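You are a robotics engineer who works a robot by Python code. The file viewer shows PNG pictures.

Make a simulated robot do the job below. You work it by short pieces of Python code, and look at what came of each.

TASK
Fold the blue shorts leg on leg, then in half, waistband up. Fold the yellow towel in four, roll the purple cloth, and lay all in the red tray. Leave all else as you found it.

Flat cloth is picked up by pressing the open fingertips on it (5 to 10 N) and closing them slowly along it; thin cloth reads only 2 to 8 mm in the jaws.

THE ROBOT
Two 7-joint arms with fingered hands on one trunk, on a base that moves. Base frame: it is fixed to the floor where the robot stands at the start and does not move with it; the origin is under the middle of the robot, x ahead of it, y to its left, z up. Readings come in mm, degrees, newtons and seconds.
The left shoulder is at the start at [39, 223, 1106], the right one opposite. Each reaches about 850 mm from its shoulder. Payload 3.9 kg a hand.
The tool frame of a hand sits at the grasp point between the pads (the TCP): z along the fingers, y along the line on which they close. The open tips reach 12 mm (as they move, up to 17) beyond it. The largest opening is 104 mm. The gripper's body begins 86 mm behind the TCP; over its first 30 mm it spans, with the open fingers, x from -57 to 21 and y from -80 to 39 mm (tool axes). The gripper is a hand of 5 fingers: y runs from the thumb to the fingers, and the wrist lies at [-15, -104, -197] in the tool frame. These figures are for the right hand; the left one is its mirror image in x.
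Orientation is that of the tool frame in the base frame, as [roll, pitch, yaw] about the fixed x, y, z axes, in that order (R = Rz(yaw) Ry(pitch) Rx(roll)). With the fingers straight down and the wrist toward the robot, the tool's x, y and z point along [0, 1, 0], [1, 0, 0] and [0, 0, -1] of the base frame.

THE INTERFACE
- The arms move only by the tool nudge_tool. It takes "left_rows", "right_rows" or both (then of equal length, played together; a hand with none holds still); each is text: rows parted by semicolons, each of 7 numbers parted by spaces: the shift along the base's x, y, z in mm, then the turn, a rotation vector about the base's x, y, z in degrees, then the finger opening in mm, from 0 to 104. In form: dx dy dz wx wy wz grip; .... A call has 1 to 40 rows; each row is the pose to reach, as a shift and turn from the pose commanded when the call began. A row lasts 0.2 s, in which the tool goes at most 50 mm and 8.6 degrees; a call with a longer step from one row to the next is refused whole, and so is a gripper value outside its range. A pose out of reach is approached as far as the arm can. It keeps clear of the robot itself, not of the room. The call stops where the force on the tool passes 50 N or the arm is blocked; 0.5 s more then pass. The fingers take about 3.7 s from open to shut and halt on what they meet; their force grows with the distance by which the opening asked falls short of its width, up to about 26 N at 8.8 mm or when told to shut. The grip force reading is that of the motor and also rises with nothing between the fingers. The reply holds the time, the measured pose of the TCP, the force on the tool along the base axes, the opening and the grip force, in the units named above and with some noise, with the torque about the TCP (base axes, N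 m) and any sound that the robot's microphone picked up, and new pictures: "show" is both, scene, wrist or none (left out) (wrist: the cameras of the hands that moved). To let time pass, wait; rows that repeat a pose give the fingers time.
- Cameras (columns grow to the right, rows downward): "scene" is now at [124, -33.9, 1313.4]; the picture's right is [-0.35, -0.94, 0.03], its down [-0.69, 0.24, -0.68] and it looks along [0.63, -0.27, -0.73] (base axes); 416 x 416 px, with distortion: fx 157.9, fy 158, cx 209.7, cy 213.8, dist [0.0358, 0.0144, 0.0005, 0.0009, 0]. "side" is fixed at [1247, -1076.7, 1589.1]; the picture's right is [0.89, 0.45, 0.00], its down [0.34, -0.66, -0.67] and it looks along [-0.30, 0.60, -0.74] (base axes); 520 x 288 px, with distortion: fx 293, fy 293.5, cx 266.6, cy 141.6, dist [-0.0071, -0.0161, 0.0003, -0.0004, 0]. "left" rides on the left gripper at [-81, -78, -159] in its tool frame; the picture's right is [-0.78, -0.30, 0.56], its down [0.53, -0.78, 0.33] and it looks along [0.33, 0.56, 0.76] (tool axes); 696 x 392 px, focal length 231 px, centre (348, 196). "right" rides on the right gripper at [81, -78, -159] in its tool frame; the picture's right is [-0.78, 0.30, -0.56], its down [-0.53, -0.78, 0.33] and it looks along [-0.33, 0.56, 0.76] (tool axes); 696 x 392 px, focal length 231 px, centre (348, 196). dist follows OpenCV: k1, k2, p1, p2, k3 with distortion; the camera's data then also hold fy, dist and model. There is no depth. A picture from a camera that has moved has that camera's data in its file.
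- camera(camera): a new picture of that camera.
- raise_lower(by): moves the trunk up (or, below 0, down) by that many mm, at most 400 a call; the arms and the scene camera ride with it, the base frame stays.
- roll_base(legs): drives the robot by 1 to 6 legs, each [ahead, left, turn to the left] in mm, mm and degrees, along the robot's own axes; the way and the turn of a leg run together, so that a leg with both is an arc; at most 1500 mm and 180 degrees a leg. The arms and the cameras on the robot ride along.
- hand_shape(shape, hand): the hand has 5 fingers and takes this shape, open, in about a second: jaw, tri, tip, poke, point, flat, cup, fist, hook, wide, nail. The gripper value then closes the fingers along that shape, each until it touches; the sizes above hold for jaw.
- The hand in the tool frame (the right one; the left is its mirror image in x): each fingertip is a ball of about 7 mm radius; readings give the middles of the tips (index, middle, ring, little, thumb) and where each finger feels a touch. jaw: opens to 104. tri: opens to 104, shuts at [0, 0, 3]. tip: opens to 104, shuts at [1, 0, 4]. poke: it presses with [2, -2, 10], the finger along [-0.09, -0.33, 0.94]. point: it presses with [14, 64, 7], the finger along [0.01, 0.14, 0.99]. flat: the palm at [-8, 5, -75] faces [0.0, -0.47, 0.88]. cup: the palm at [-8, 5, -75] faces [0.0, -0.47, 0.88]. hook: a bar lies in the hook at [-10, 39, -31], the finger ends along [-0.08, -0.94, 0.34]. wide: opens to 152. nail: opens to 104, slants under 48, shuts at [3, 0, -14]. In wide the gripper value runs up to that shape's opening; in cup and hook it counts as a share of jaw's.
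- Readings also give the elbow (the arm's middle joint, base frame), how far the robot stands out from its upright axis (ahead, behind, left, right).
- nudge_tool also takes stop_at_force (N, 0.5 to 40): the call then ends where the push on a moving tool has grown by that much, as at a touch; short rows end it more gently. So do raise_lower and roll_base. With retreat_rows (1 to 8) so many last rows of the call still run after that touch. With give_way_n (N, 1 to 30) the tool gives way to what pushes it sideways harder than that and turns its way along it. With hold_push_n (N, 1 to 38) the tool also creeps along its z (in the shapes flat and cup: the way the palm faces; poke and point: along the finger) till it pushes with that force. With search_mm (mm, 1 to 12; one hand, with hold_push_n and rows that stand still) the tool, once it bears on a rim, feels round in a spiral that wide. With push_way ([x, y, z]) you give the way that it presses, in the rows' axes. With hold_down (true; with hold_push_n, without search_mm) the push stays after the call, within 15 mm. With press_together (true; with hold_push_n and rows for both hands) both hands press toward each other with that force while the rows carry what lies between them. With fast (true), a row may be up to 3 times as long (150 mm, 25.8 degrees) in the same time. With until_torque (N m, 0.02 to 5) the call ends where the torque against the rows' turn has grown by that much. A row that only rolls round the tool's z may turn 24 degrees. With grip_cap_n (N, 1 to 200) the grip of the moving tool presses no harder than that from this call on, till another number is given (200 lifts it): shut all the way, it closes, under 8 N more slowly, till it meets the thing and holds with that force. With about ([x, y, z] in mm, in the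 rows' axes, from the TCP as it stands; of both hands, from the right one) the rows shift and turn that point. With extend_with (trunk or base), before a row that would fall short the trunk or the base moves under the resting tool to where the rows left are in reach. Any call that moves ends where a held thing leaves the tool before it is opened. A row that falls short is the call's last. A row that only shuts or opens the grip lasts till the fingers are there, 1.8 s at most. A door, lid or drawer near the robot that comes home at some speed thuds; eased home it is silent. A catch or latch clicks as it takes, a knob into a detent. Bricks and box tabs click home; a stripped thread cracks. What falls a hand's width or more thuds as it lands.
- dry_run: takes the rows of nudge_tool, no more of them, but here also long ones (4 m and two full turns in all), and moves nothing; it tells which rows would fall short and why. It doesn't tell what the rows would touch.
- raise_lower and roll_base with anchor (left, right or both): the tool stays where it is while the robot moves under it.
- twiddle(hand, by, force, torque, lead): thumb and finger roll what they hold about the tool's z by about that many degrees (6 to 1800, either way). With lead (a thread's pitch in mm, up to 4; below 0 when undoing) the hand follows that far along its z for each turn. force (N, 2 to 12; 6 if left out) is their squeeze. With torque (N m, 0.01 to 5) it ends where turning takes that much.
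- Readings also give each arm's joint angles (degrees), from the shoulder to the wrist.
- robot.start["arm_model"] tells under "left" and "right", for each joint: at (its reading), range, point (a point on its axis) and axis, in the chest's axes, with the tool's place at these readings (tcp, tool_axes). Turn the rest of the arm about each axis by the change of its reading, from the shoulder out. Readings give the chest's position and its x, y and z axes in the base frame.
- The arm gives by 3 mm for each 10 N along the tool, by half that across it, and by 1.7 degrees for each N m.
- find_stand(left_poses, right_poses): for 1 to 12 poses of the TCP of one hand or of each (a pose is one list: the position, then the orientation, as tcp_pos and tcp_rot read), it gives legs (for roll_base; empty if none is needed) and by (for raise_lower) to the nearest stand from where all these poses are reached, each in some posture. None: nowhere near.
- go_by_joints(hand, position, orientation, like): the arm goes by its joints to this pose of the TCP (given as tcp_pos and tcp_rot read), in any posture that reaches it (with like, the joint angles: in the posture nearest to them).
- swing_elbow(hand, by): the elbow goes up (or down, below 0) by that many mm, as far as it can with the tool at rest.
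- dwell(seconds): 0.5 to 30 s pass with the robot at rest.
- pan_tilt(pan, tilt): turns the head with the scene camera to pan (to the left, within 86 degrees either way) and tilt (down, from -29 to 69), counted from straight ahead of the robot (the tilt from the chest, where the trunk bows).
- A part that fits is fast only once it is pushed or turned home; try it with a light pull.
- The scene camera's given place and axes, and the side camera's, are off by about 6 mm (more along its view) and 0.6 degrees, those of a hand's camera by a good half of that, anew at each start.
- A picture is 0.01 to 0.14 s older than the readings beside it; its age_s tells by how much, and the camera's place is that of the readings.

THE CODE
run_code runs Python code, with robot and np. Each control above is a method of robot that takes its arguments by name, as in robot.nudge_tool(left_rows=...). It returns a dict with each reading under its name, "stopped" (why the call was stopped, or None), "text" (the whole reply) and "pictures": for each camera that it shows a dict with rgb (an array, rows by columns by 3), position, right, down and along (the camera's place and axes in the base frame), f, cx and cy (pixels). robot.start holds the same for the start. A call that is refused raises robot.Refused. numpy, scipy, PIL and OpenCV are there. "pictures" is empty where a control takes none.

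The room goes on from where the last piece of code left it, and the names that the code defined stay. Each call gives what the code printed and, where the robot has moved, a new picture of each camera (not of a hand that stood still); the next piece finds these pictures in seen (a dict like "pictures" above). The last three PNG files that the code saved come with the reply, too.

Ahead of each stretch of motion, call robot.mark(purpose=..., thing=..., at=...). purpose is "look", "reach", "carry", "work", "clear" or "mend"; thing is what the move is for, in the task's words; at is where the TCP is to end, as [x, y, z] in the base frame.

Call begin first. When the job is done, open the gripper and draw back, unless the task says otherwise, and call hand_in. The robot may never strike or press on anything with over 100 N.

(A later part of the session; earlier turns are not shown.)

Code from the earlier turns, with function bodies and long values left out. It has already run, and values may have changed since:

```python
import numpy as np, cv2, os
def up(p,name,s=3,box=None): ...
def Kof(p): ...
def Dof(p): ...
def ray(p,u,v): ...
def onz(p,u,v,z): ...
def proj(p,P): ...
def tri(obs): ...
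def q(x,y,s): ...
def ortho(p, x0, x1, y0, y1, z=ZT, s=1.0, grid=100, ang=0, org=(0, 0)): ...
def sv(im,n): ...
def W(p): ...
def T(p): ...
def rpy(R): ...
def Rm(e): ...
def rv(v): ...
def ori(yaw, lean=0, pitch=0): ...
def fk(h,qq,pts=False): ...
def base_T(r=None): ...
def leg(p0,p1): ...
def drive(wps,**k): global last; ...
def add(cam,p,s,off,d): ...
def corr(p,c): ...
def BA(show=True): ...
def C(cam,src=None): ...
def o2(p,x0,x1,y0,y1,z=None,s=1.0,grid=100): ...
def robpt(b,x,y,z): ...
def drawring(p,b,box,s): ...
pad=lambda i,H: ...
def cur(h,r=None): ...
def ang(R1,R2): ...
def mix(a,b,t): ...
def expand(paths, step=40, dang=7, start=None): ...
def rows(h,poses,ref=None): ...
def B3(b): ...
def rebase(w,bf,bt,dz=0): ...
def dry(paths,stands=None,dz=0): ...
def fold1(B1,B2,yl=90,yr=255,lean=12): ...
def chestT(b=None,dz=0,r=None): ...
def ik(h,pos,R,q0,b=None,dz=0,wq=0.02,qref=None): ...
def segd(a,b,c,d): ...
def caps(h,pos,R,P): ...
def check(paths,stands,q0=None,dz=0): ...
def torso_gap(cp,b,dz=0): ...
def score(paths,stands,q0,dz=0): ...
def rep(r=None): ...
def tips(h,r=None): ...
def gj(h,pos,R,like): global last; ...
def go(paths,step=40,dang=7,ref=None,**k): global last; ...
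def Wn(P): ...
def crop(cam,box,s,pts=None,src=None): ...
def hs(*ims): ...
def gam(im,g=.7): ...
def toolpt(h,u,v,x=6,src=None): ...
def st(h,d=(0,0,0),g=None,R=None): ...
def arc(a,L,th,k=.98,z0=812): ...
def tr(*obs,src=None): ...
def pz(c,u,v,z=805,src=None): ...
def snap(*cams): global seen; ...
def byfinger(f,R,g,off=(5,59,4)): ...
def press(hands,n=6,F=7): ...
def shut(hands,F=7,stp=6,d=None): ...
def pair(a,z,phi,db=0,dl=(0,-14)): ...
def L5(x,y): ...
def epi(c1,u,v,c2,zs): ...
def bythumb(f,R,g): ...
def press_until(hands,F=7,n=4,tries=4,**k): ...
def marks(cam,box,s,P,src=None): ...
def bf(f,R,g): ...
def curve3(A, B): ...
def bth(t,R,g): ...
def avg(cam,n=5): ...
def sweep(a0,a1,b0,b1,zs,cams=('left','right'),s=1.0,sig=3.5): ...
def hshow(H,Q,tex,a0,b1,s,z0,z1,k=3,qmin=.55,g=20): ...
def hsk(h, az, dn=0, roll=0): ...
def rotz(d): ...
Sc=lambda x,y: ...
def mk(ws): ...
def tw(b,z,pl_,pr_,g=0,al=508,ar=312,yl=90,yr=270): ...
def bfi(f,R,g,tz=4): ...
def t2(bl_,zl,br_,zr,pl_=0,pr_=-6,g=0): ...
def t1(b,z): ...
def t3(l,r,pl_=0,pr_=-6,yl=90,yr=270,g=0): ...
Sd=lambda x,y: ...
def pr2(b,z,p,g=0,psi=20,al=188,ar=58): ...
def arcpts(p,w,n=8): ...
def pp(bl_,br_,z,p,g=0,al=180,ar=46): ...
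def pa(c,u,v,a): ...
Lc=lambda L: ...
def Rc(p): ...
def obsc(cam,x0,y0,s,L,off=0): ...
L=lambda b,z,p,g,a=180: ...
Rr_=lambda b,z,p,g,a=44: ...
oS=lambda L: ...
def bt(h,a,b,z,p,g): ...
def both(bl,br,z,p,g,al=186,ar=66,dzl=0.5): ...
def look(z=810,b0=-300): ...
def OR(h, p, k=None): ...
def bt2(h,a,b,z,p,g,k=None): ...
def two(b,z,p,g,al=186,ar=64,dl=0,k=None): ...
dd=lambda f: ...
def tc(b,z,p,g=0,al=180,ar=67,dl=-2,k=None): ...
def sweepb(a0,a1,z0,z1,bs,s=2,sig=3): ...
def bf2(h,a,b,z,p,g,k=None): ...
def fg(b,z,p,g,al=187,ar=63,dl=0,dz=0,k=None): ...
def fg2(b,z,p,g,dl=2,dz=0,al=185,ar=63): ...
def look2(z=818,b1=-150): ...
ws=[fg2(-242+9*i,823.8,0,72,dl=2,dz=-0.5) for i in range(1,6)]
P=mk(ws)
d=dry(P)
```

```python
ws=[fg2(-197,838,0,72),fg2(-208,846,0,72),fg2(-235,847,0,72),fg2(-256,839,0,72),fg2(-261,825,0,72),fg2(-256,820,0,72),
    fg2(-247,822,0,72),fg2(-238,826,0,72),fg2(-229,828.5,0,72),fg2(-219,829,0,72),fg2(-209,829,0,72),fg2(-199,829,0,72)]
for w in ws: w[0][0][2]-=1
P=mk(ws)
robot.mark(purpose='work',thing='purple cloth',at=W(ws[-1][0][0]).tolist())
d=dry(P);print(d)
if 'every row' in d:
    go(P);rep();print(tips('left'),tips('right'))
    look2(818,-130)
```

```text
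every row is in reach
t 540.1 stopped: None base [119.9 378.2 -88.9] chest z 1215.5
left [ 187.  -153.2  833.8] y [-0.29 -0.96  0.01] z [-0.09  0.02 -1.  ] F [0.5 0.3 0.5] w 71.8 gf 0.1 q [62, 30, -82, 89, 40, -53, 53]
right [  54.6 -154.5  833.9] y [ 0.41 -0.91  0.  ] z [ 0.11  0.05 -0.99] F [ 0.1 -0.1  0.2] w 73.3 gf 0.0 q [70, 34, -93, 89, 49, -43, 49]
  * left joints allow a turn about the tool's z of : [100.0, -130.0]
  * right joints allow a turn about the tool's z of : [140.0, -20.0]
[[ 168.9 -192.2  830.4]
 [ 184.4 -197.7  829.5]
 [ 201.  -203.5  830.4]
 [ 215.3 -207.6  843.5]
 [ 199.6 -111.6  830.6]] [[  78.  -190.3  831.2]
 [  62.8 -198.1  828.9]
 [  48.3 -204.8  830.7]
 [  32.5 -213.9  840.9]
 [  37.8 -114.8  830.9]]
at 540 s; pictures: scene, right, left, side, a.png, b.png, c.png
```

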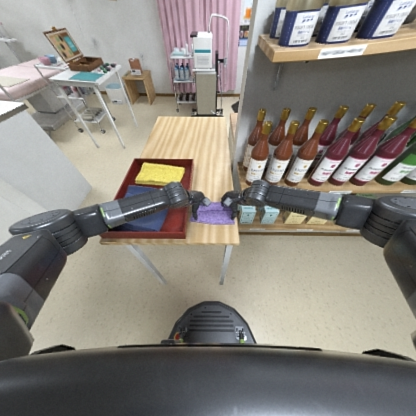

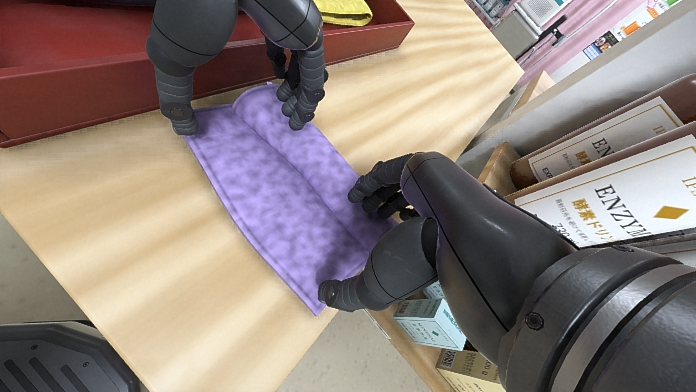

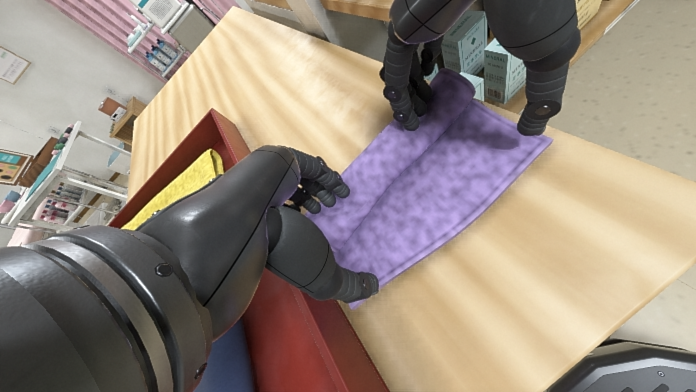

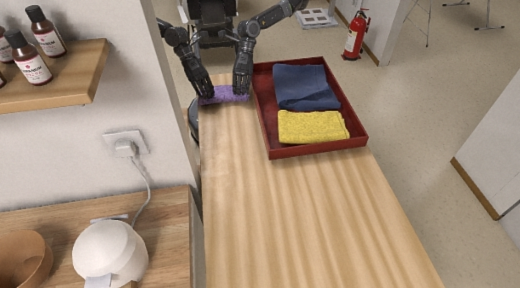

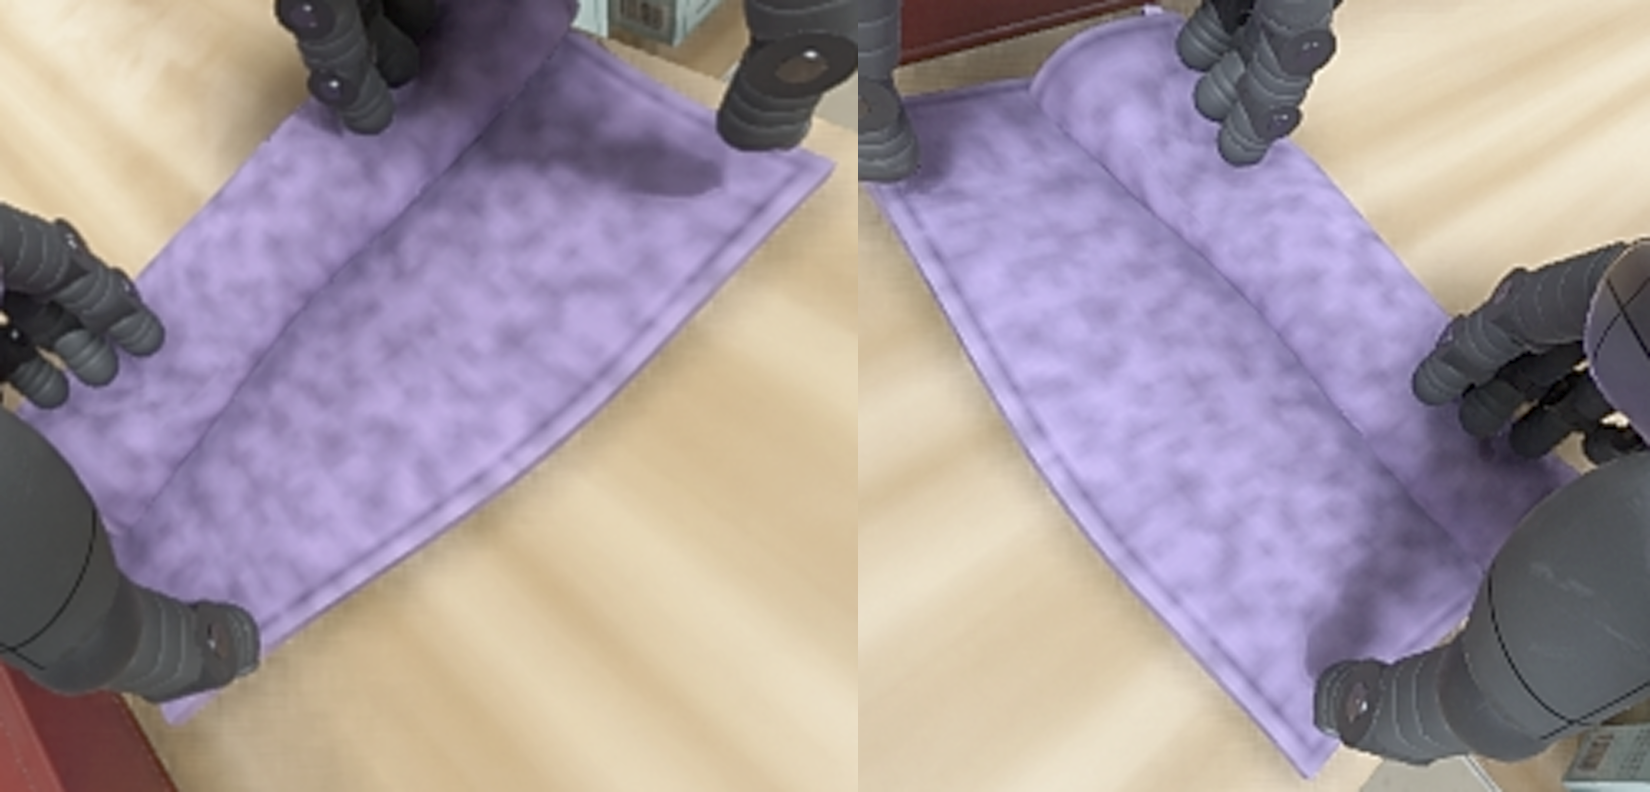

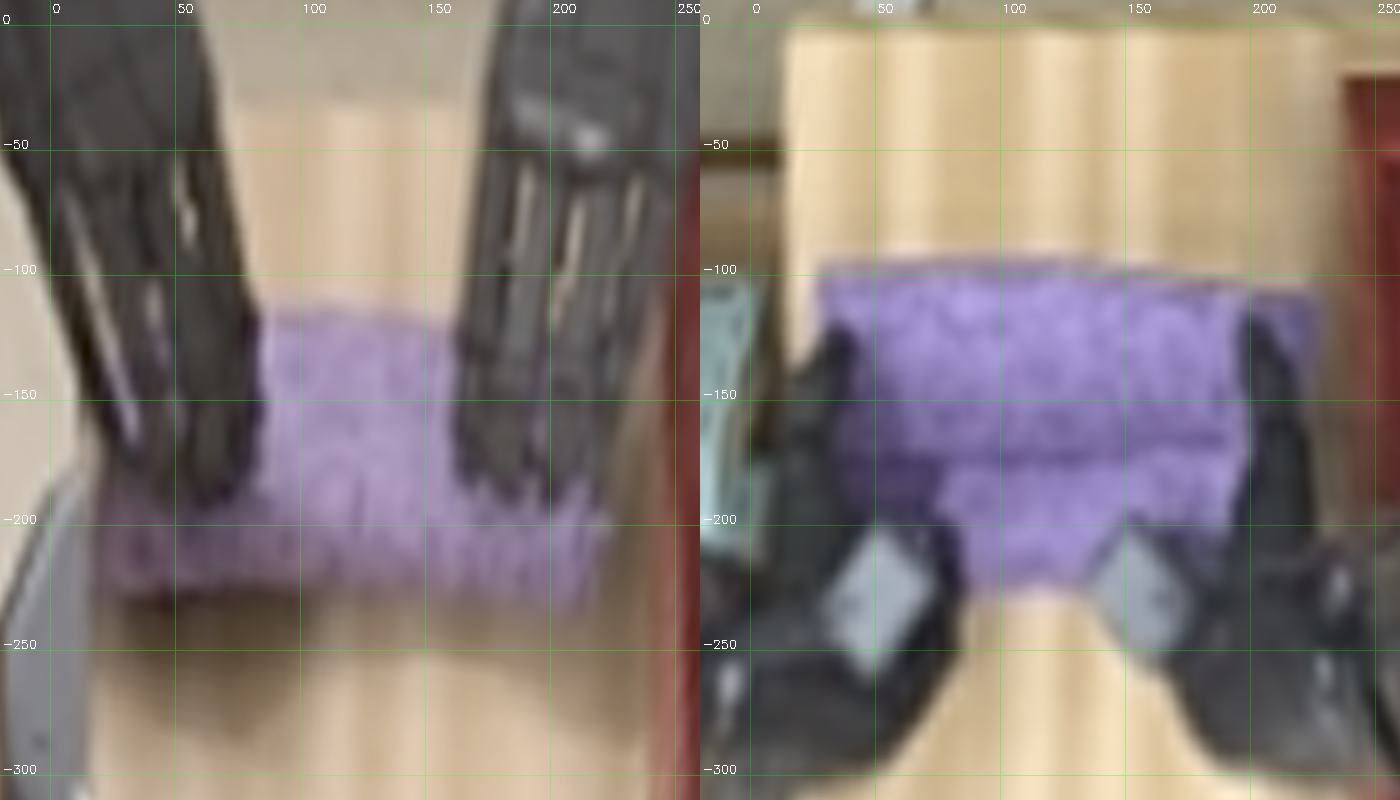

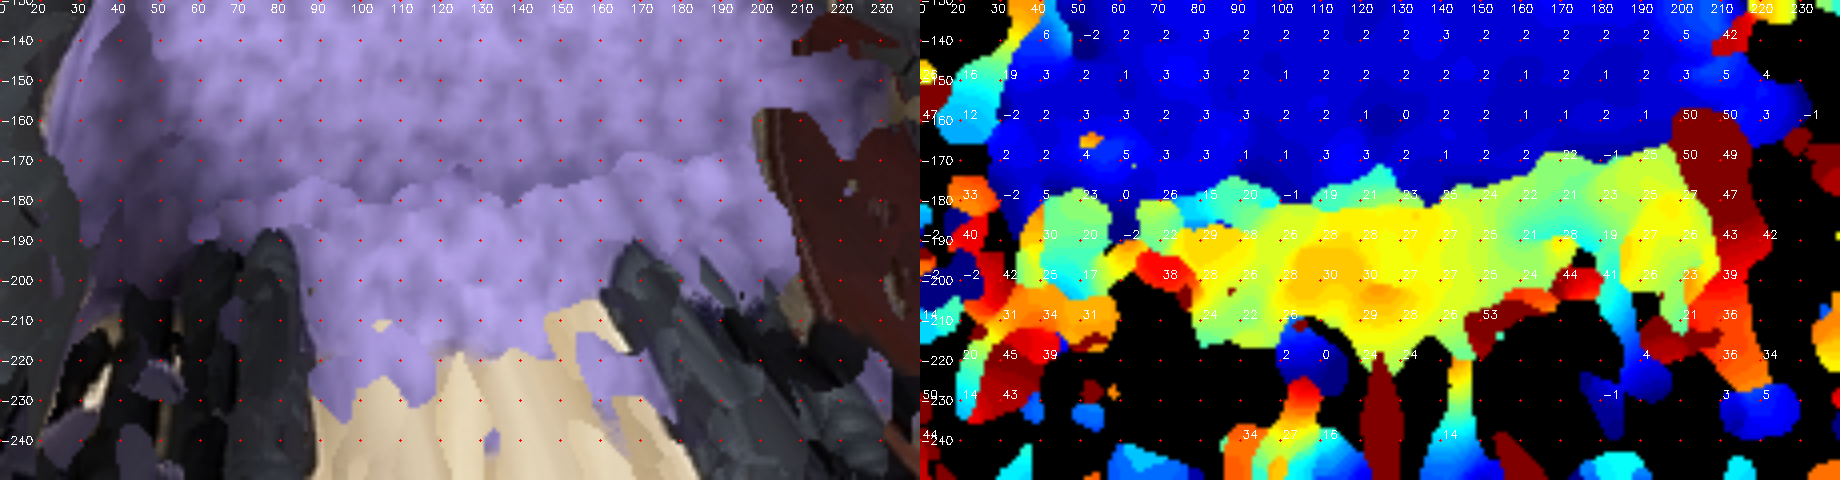

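```python
ws=[fg2(-199+9*i,829.7,0,72,dl=1,dz=-1) for i in range(1,6)]
P=mk(ws)
robot.mark(purpose='work',thing='purple cloth',at=W(ws[-1][0][0]).tolist())
d=dry(P);print(d)
if 'every row' in d:
    go(P);rep();print(tips('left'),tips('right'))
    look2(818,-110)
```

```text
every row is in reach
t 541.6 stopped: None base [119.9 378.2 -88.9] chest z 1214.9
left [ 187.4 -108.6  833.6] y [-0.29 -0.96 -0.01] z [-0.09  0.03 -1.  ] F [ 0.3 -0.1  0.2] w 71.8 gf 0.0 q [60, 34, -83, 100, 35, -57, 59]
right [  54.1 -110.8  835.6] y [ 0.42 -0.91 -0.  ] z [ 0.12  0.06 -0.99] F [0.3 0.1 0.4] w 73.3 gf 0.0 q [68, 38, -94, 99, 43, -46, 56]
  * left joints allow a turn about the tool's z of : [150.0, -150.0]
  * right joints allow a turn about the tool's z of : [160.0, -20.0]
[[ 169.4 -147.6  829.7]
 [ 184.8 -153.   828.8]
 [ 201.4 -158.8  829.7]
 [ 215.8 -163.   842.6]
 [ 199.9  -67.   830.8]] [[  77.9 -146.4  832.8]
 [  62.7 -154.4  830.3]
 [  48.3 -161.2  832. ]
 [  32.5 -170.5  842. ]
 [  36.9  -71.3  832.8]]
at 542 s; pictures: scene, right, left, side, a.png, b.png, c.png
```

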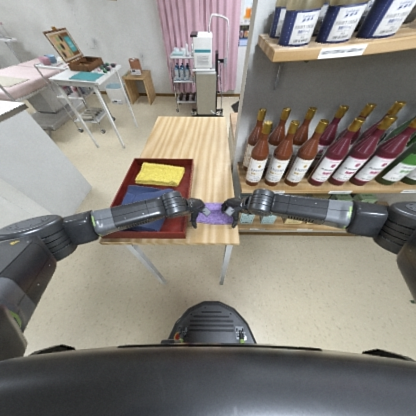

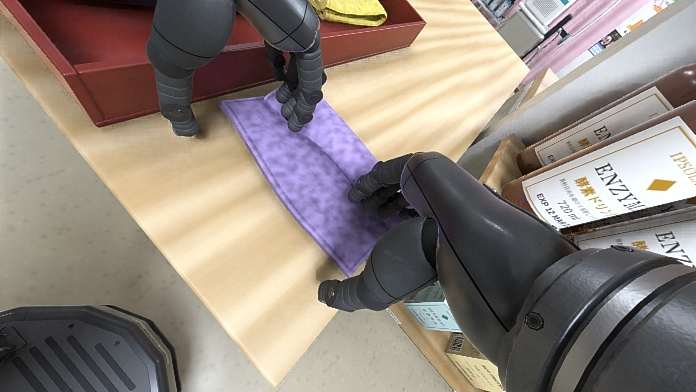

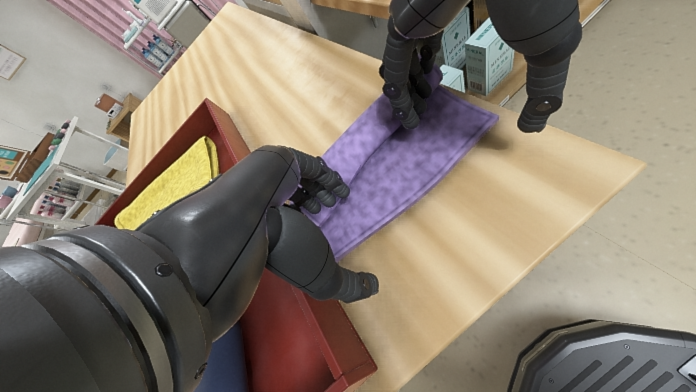

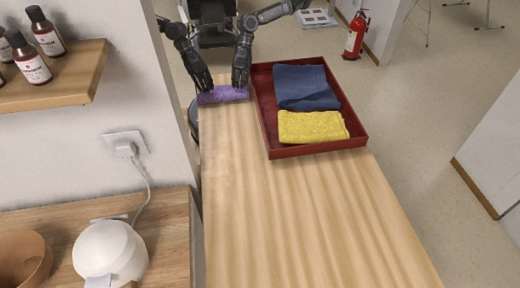

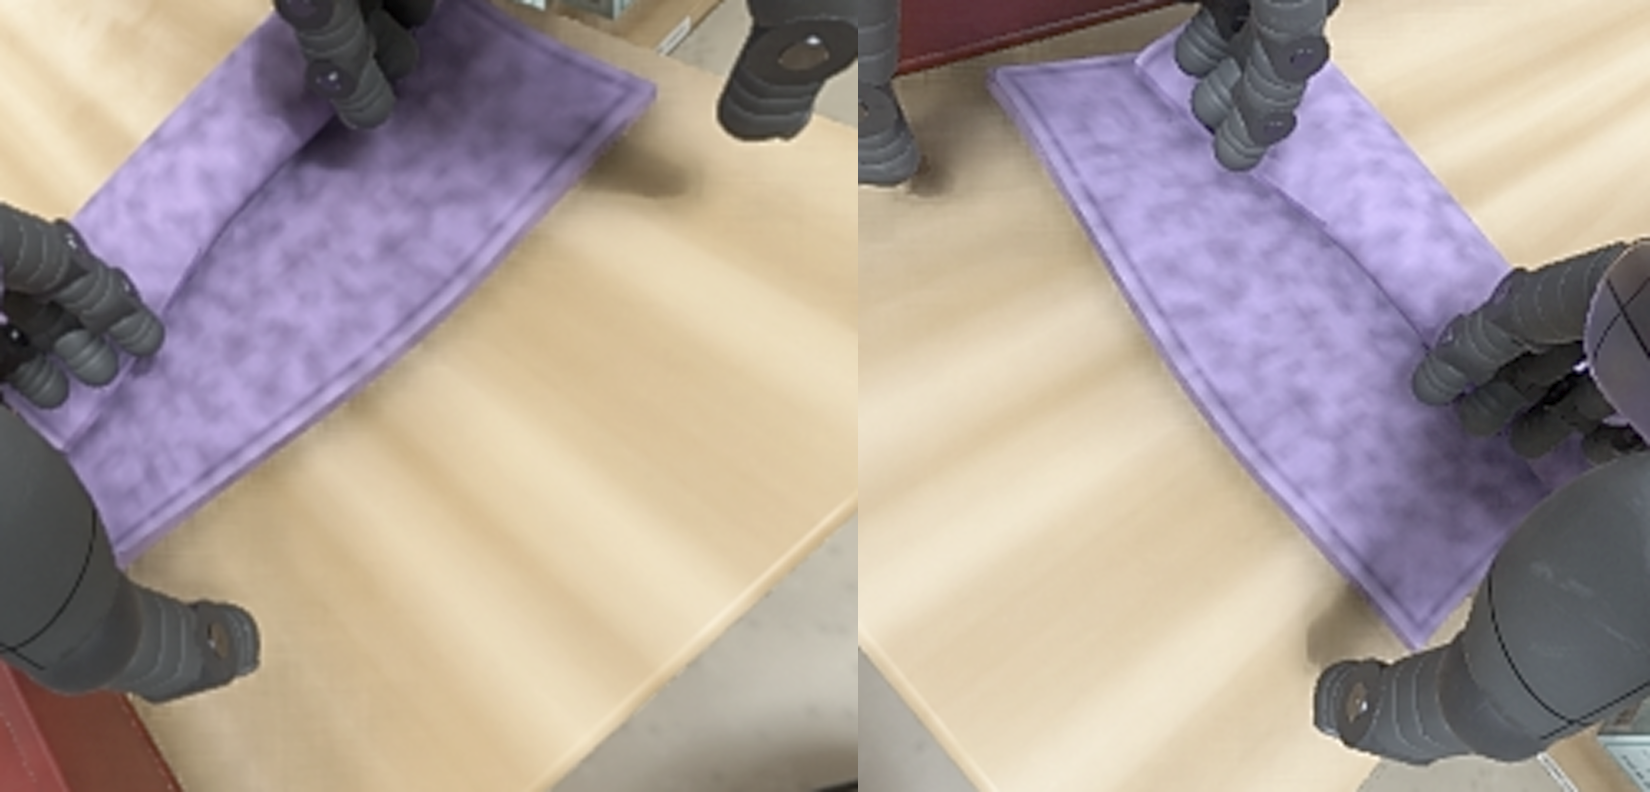

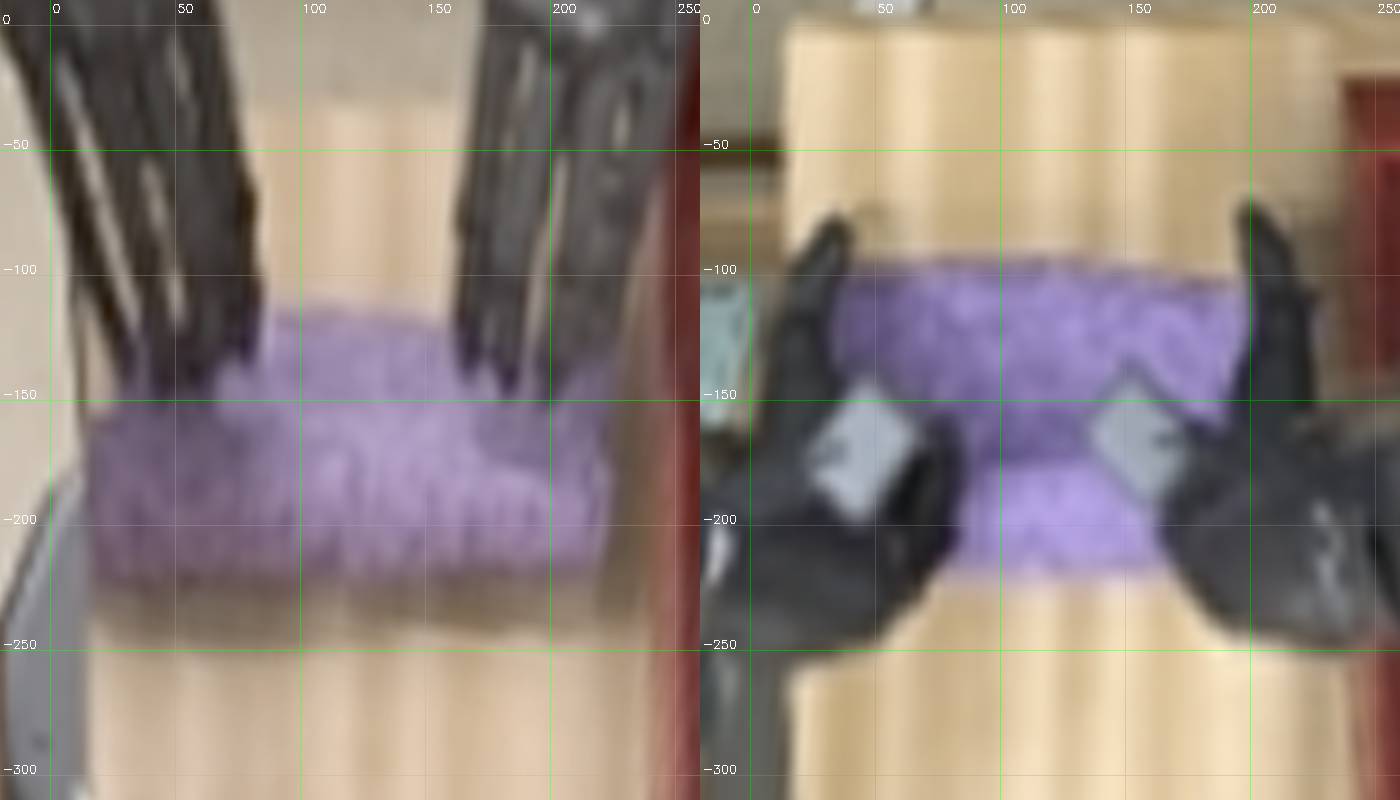

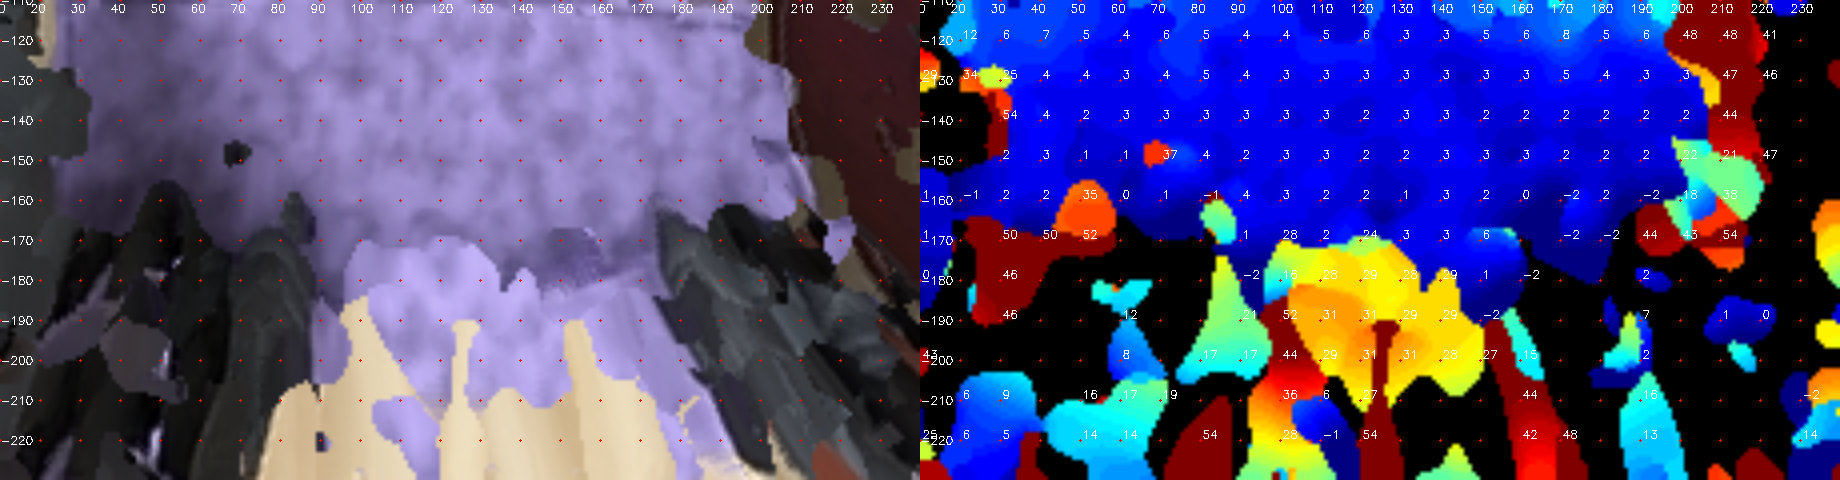

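```python
def stroke(bnow,brear,bend,z,zup=846,g=72,dz=-0.7,dl=1):
    ws=[fg2(bnow,zup-8,0,g,dl,dz),fg2(bnow-11,zup,0,g,dl,dz),fg2(brear+3,zup+1,0,g,dl,dz),fg2(brear-18,zup-7,0,g,dl,dz),fg2(brear-23,824,0,g,dl,dz),fg2(brear-18,819,0,g,dl,dz),
        fg2(brear-9,821,0,g,dl,dz),fg2(brear,z-2.5,0,g,dl,dz),fg2(brear+9,z-0.5,0,g,dl,dz)]
    n=int(np.ceil((bend-brear-9)/10))
    ws+=[fg2(b,z,0,g,dl,dz) for b in np.linspace(brear+9,bend,n+1)[1:]]
    return ws
ws=stroke(-154,-215,-140,826.5)
P=mk(ws)
robot.mark(purpose='work',thing='purple cloth',at=W(ws[-1][0][0]).tolist())
d=dry(P);print(d)
if 'every row' in d:
    go(P);rep();print(tips('left'),tips('right'))
    look2(818,-90)
```

```text
every row is in reach
t 545.5 stopped: None base [119.9 378.2 -88.9] chest z 1215.6
left [187.6 -94.9 831. ] y [-0.29 -0.96  0.  ] z [-0.09  0.03 -1.  ] F [0.1 0.2 0.2] w 71.8 gf 0.1 q [58, 35, -83, 102, 33, -58, 61]
right [ 54.4 -96.3 831.9] y [ 0.42 -0.91  0.  ] z [ 0.12  0.05 -0.99] F [-0.   0.1  0.1] w 73.3 gf 0.0 q [66, 39, -93, 102, 40, -47, 58]
  * left joints allow a turn about the tool's z of : [40.0, -140.0]
  * right joints allow a turn about the tool's z of : [150.0, -20.0]
[[ 169.6 -134.   827.4]
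 [ 185.1 -139.4  826.5]
 [ 201.7 -145.2  827.5]
 [ 216.1 -149.3  840.5]
 [ 200.2  -53.4  827.9]] [[  78.2 -131.9  829.3]
 [  63.  -139.8  826.9]
 [  48.6 -146.6  828.6]
 [  32.8 -155.8  838.7]
 [  37.3  -56.7  828.9]]
at 546 s; pictures: scene, right, left, side, a.png, b.png, c.png
```

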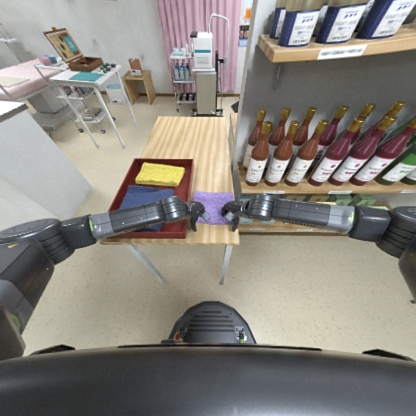

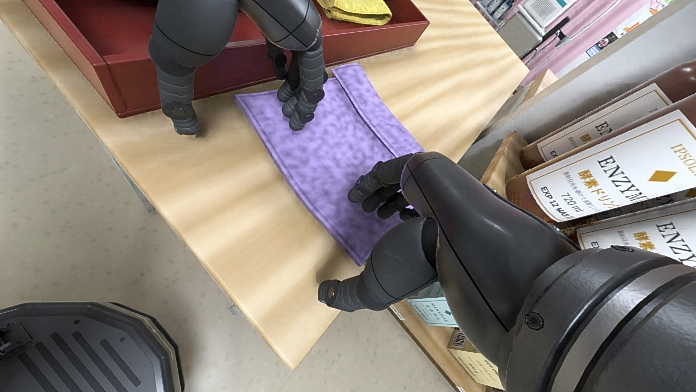

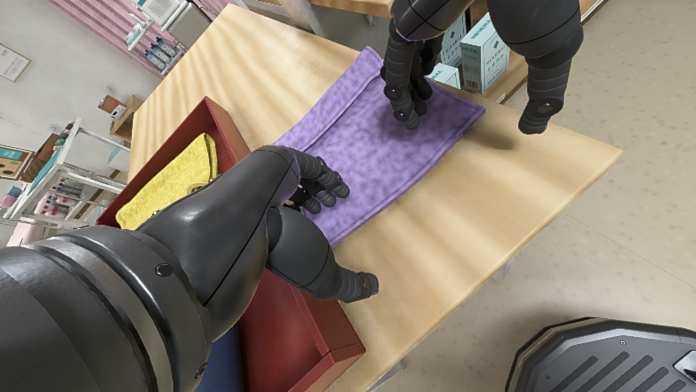

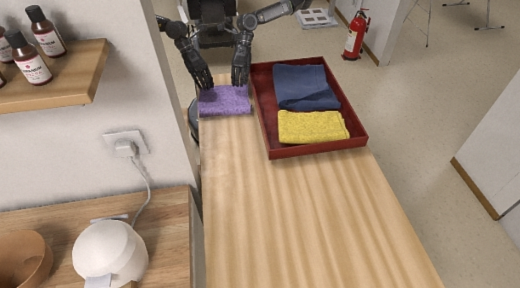

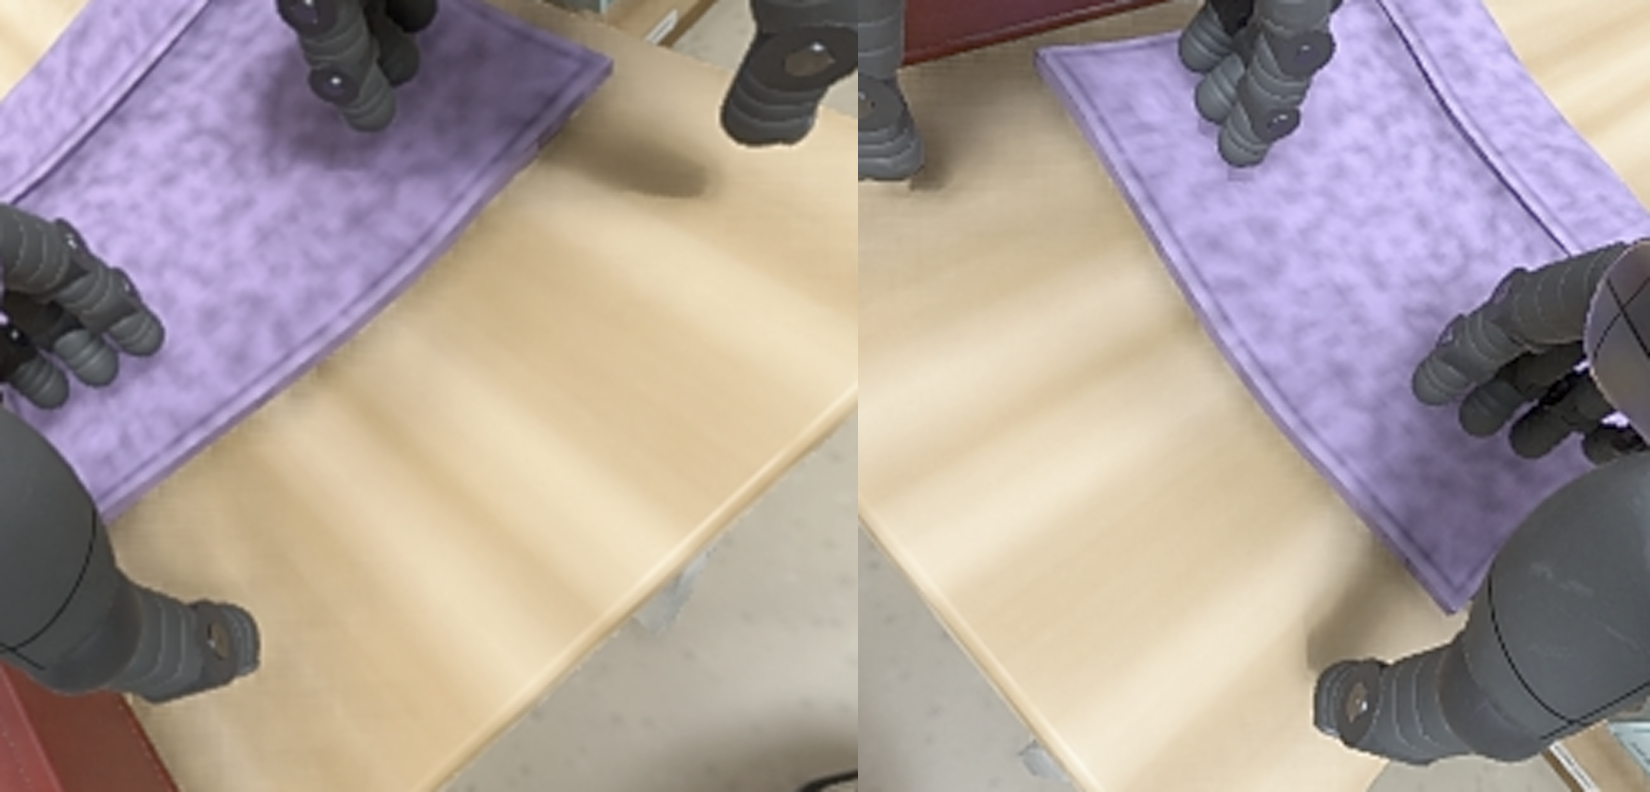

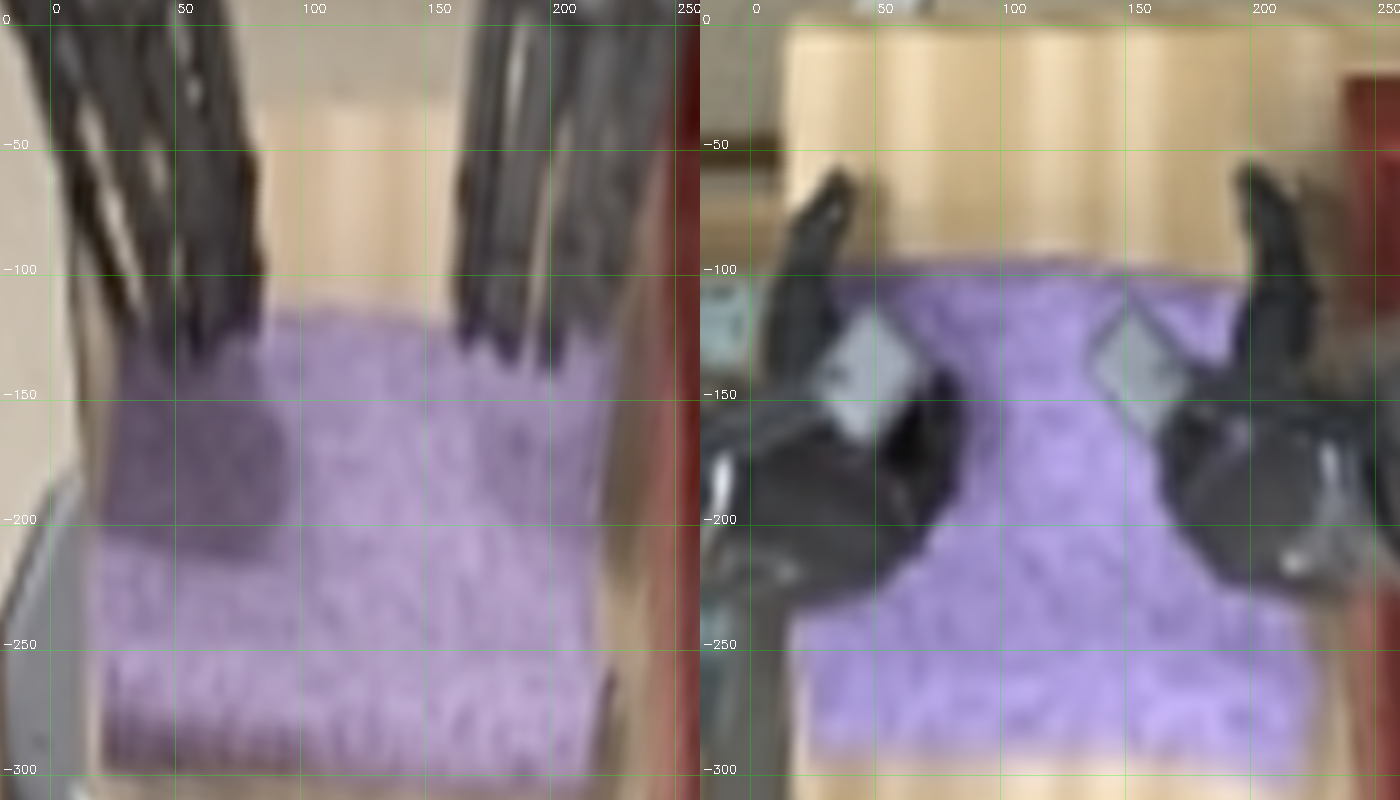

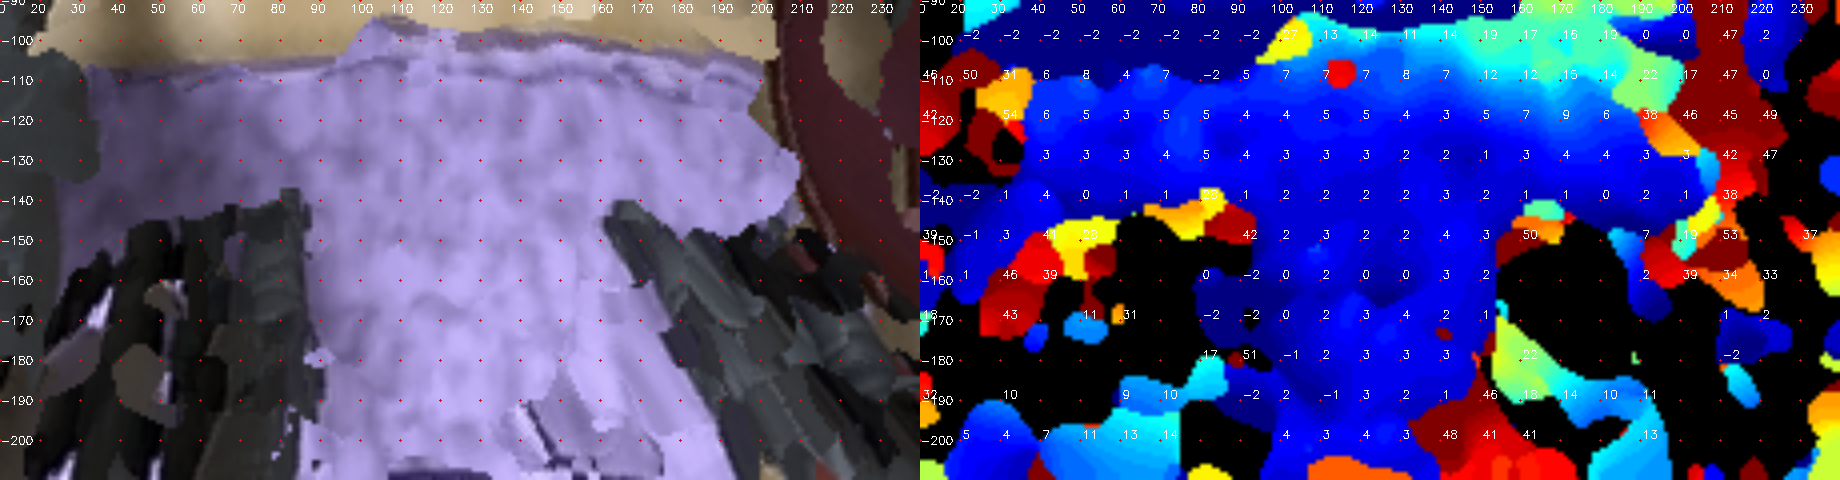

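```python
oL=lambda L:[('left',u,v) for u,v in L];oR=lambda L:[('right',u,v) for u,v in L]
print('edge',[pz(*o,810).tolist() for o in oL([(300,152),(330,120),(355,92),(378,72)])],[pz(*o,810).tolist() for o in oR([(333,70),(348,97),(370,128),(395,155)])])
print('fold',[pz(*o,815).tolist() for o in oL([(275,143),(300,119),(335,83),(365,47)])],[pz(*o,815).tolist() for o in oR([(358,64),(380,97),(400,123),(420,147)])])
robot.mark(purpose='mend',thing='purple cloth',at=W(two(-238,816,1,56,186,62,-3)[0][0]).tolist())
ws=[two(-90,838,0,68,195,45,0,k=.7),two(-150,842,0,62,190,54,-1,k=.85),two(-205,841,1,58,187,60,-3),two(-231,832,1,58,186,62,-4),two(-237,822,1,58,186,62,-4)]
P=mk(ws);d=dry(P);print(d)
if 'every row' in d:
    go(P);rep();print(tips('left'),tips('right'))
    look(812,-330)
    H,Q,tex=sweep(10,240,-315,-215,np.arange(798,845,1.0),s=1.0,sig=4)
    sv(hshow(H,Q,tex,10,-215,1.0,798,835,k=4,qmin=.4,g=10),'c.png')
```

```text
edge [[178.6, -252.2, 810.0], [121.0, -252.9, 810.0], [72.8, -255.4, 810.0], [36.1, -249.5, 810.0]] [[227.0, -260.0, 810.0], [182.8, -247.2, 810.0], [132.0, -240.7, 810.0], [84.6, -244.2, 810.0]]
fold [[197.7, -302.4, 815.0], [147.7, -297.6, 815.0], [78.3, -295.3, 815.0], [14.3, -302.0, 815.0]] [[222.5, -307.6, 815.0], [162.6, -295.8, 815.0], [115.6, -291.8, 815.0], [71.7, -291.1, 815.0]]
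every row is in reach
t 547.6 stopped: None base [119.9 378.2 -88.9] chest z 1214.7
left [ 175.1 -276.4  824.5] y [-0.3  -0.95 -0.01] z [-0.13  0.05 -0.99] F [-0.2  0.3  0.2] w 57.7 gf 0.1 q [67, 11, -78, 45, 64, -42, 20]
right [  74.7 -272.2  824.5] y [ 0.34 -0.94 -0.02] z [ 0.19  0.09 -0.98] F [-0.1  0.2  0.3] w 58.8 gf 0.1 q [70, 14, -87, 46, 78, -37, 17]
  * left joints allow a turn about the tool's z of : [20.0, -60.0]
  * right joints allow a turn about the tool's z of : [60.0, 0.0]
[[ 158.3 -308.8  821.4]
 [ 174.6 -314.7  818.6]
 [ 190.7 -320.3  818.8]
 [ 205.2 -322.7  828.1]
 [ 185.8 -241.2  821.7]] [[  92.8 -303.7  821.2]
 [  78.4 -308.9  818.4]
 [  62.8 -315.9  818.2]
 [  46.  -324.2  826. ]
 [  62.7 -237.2  823.4]]
at 548 s; pictures: scene, right, left, side, a.png, b.png, c.png
```

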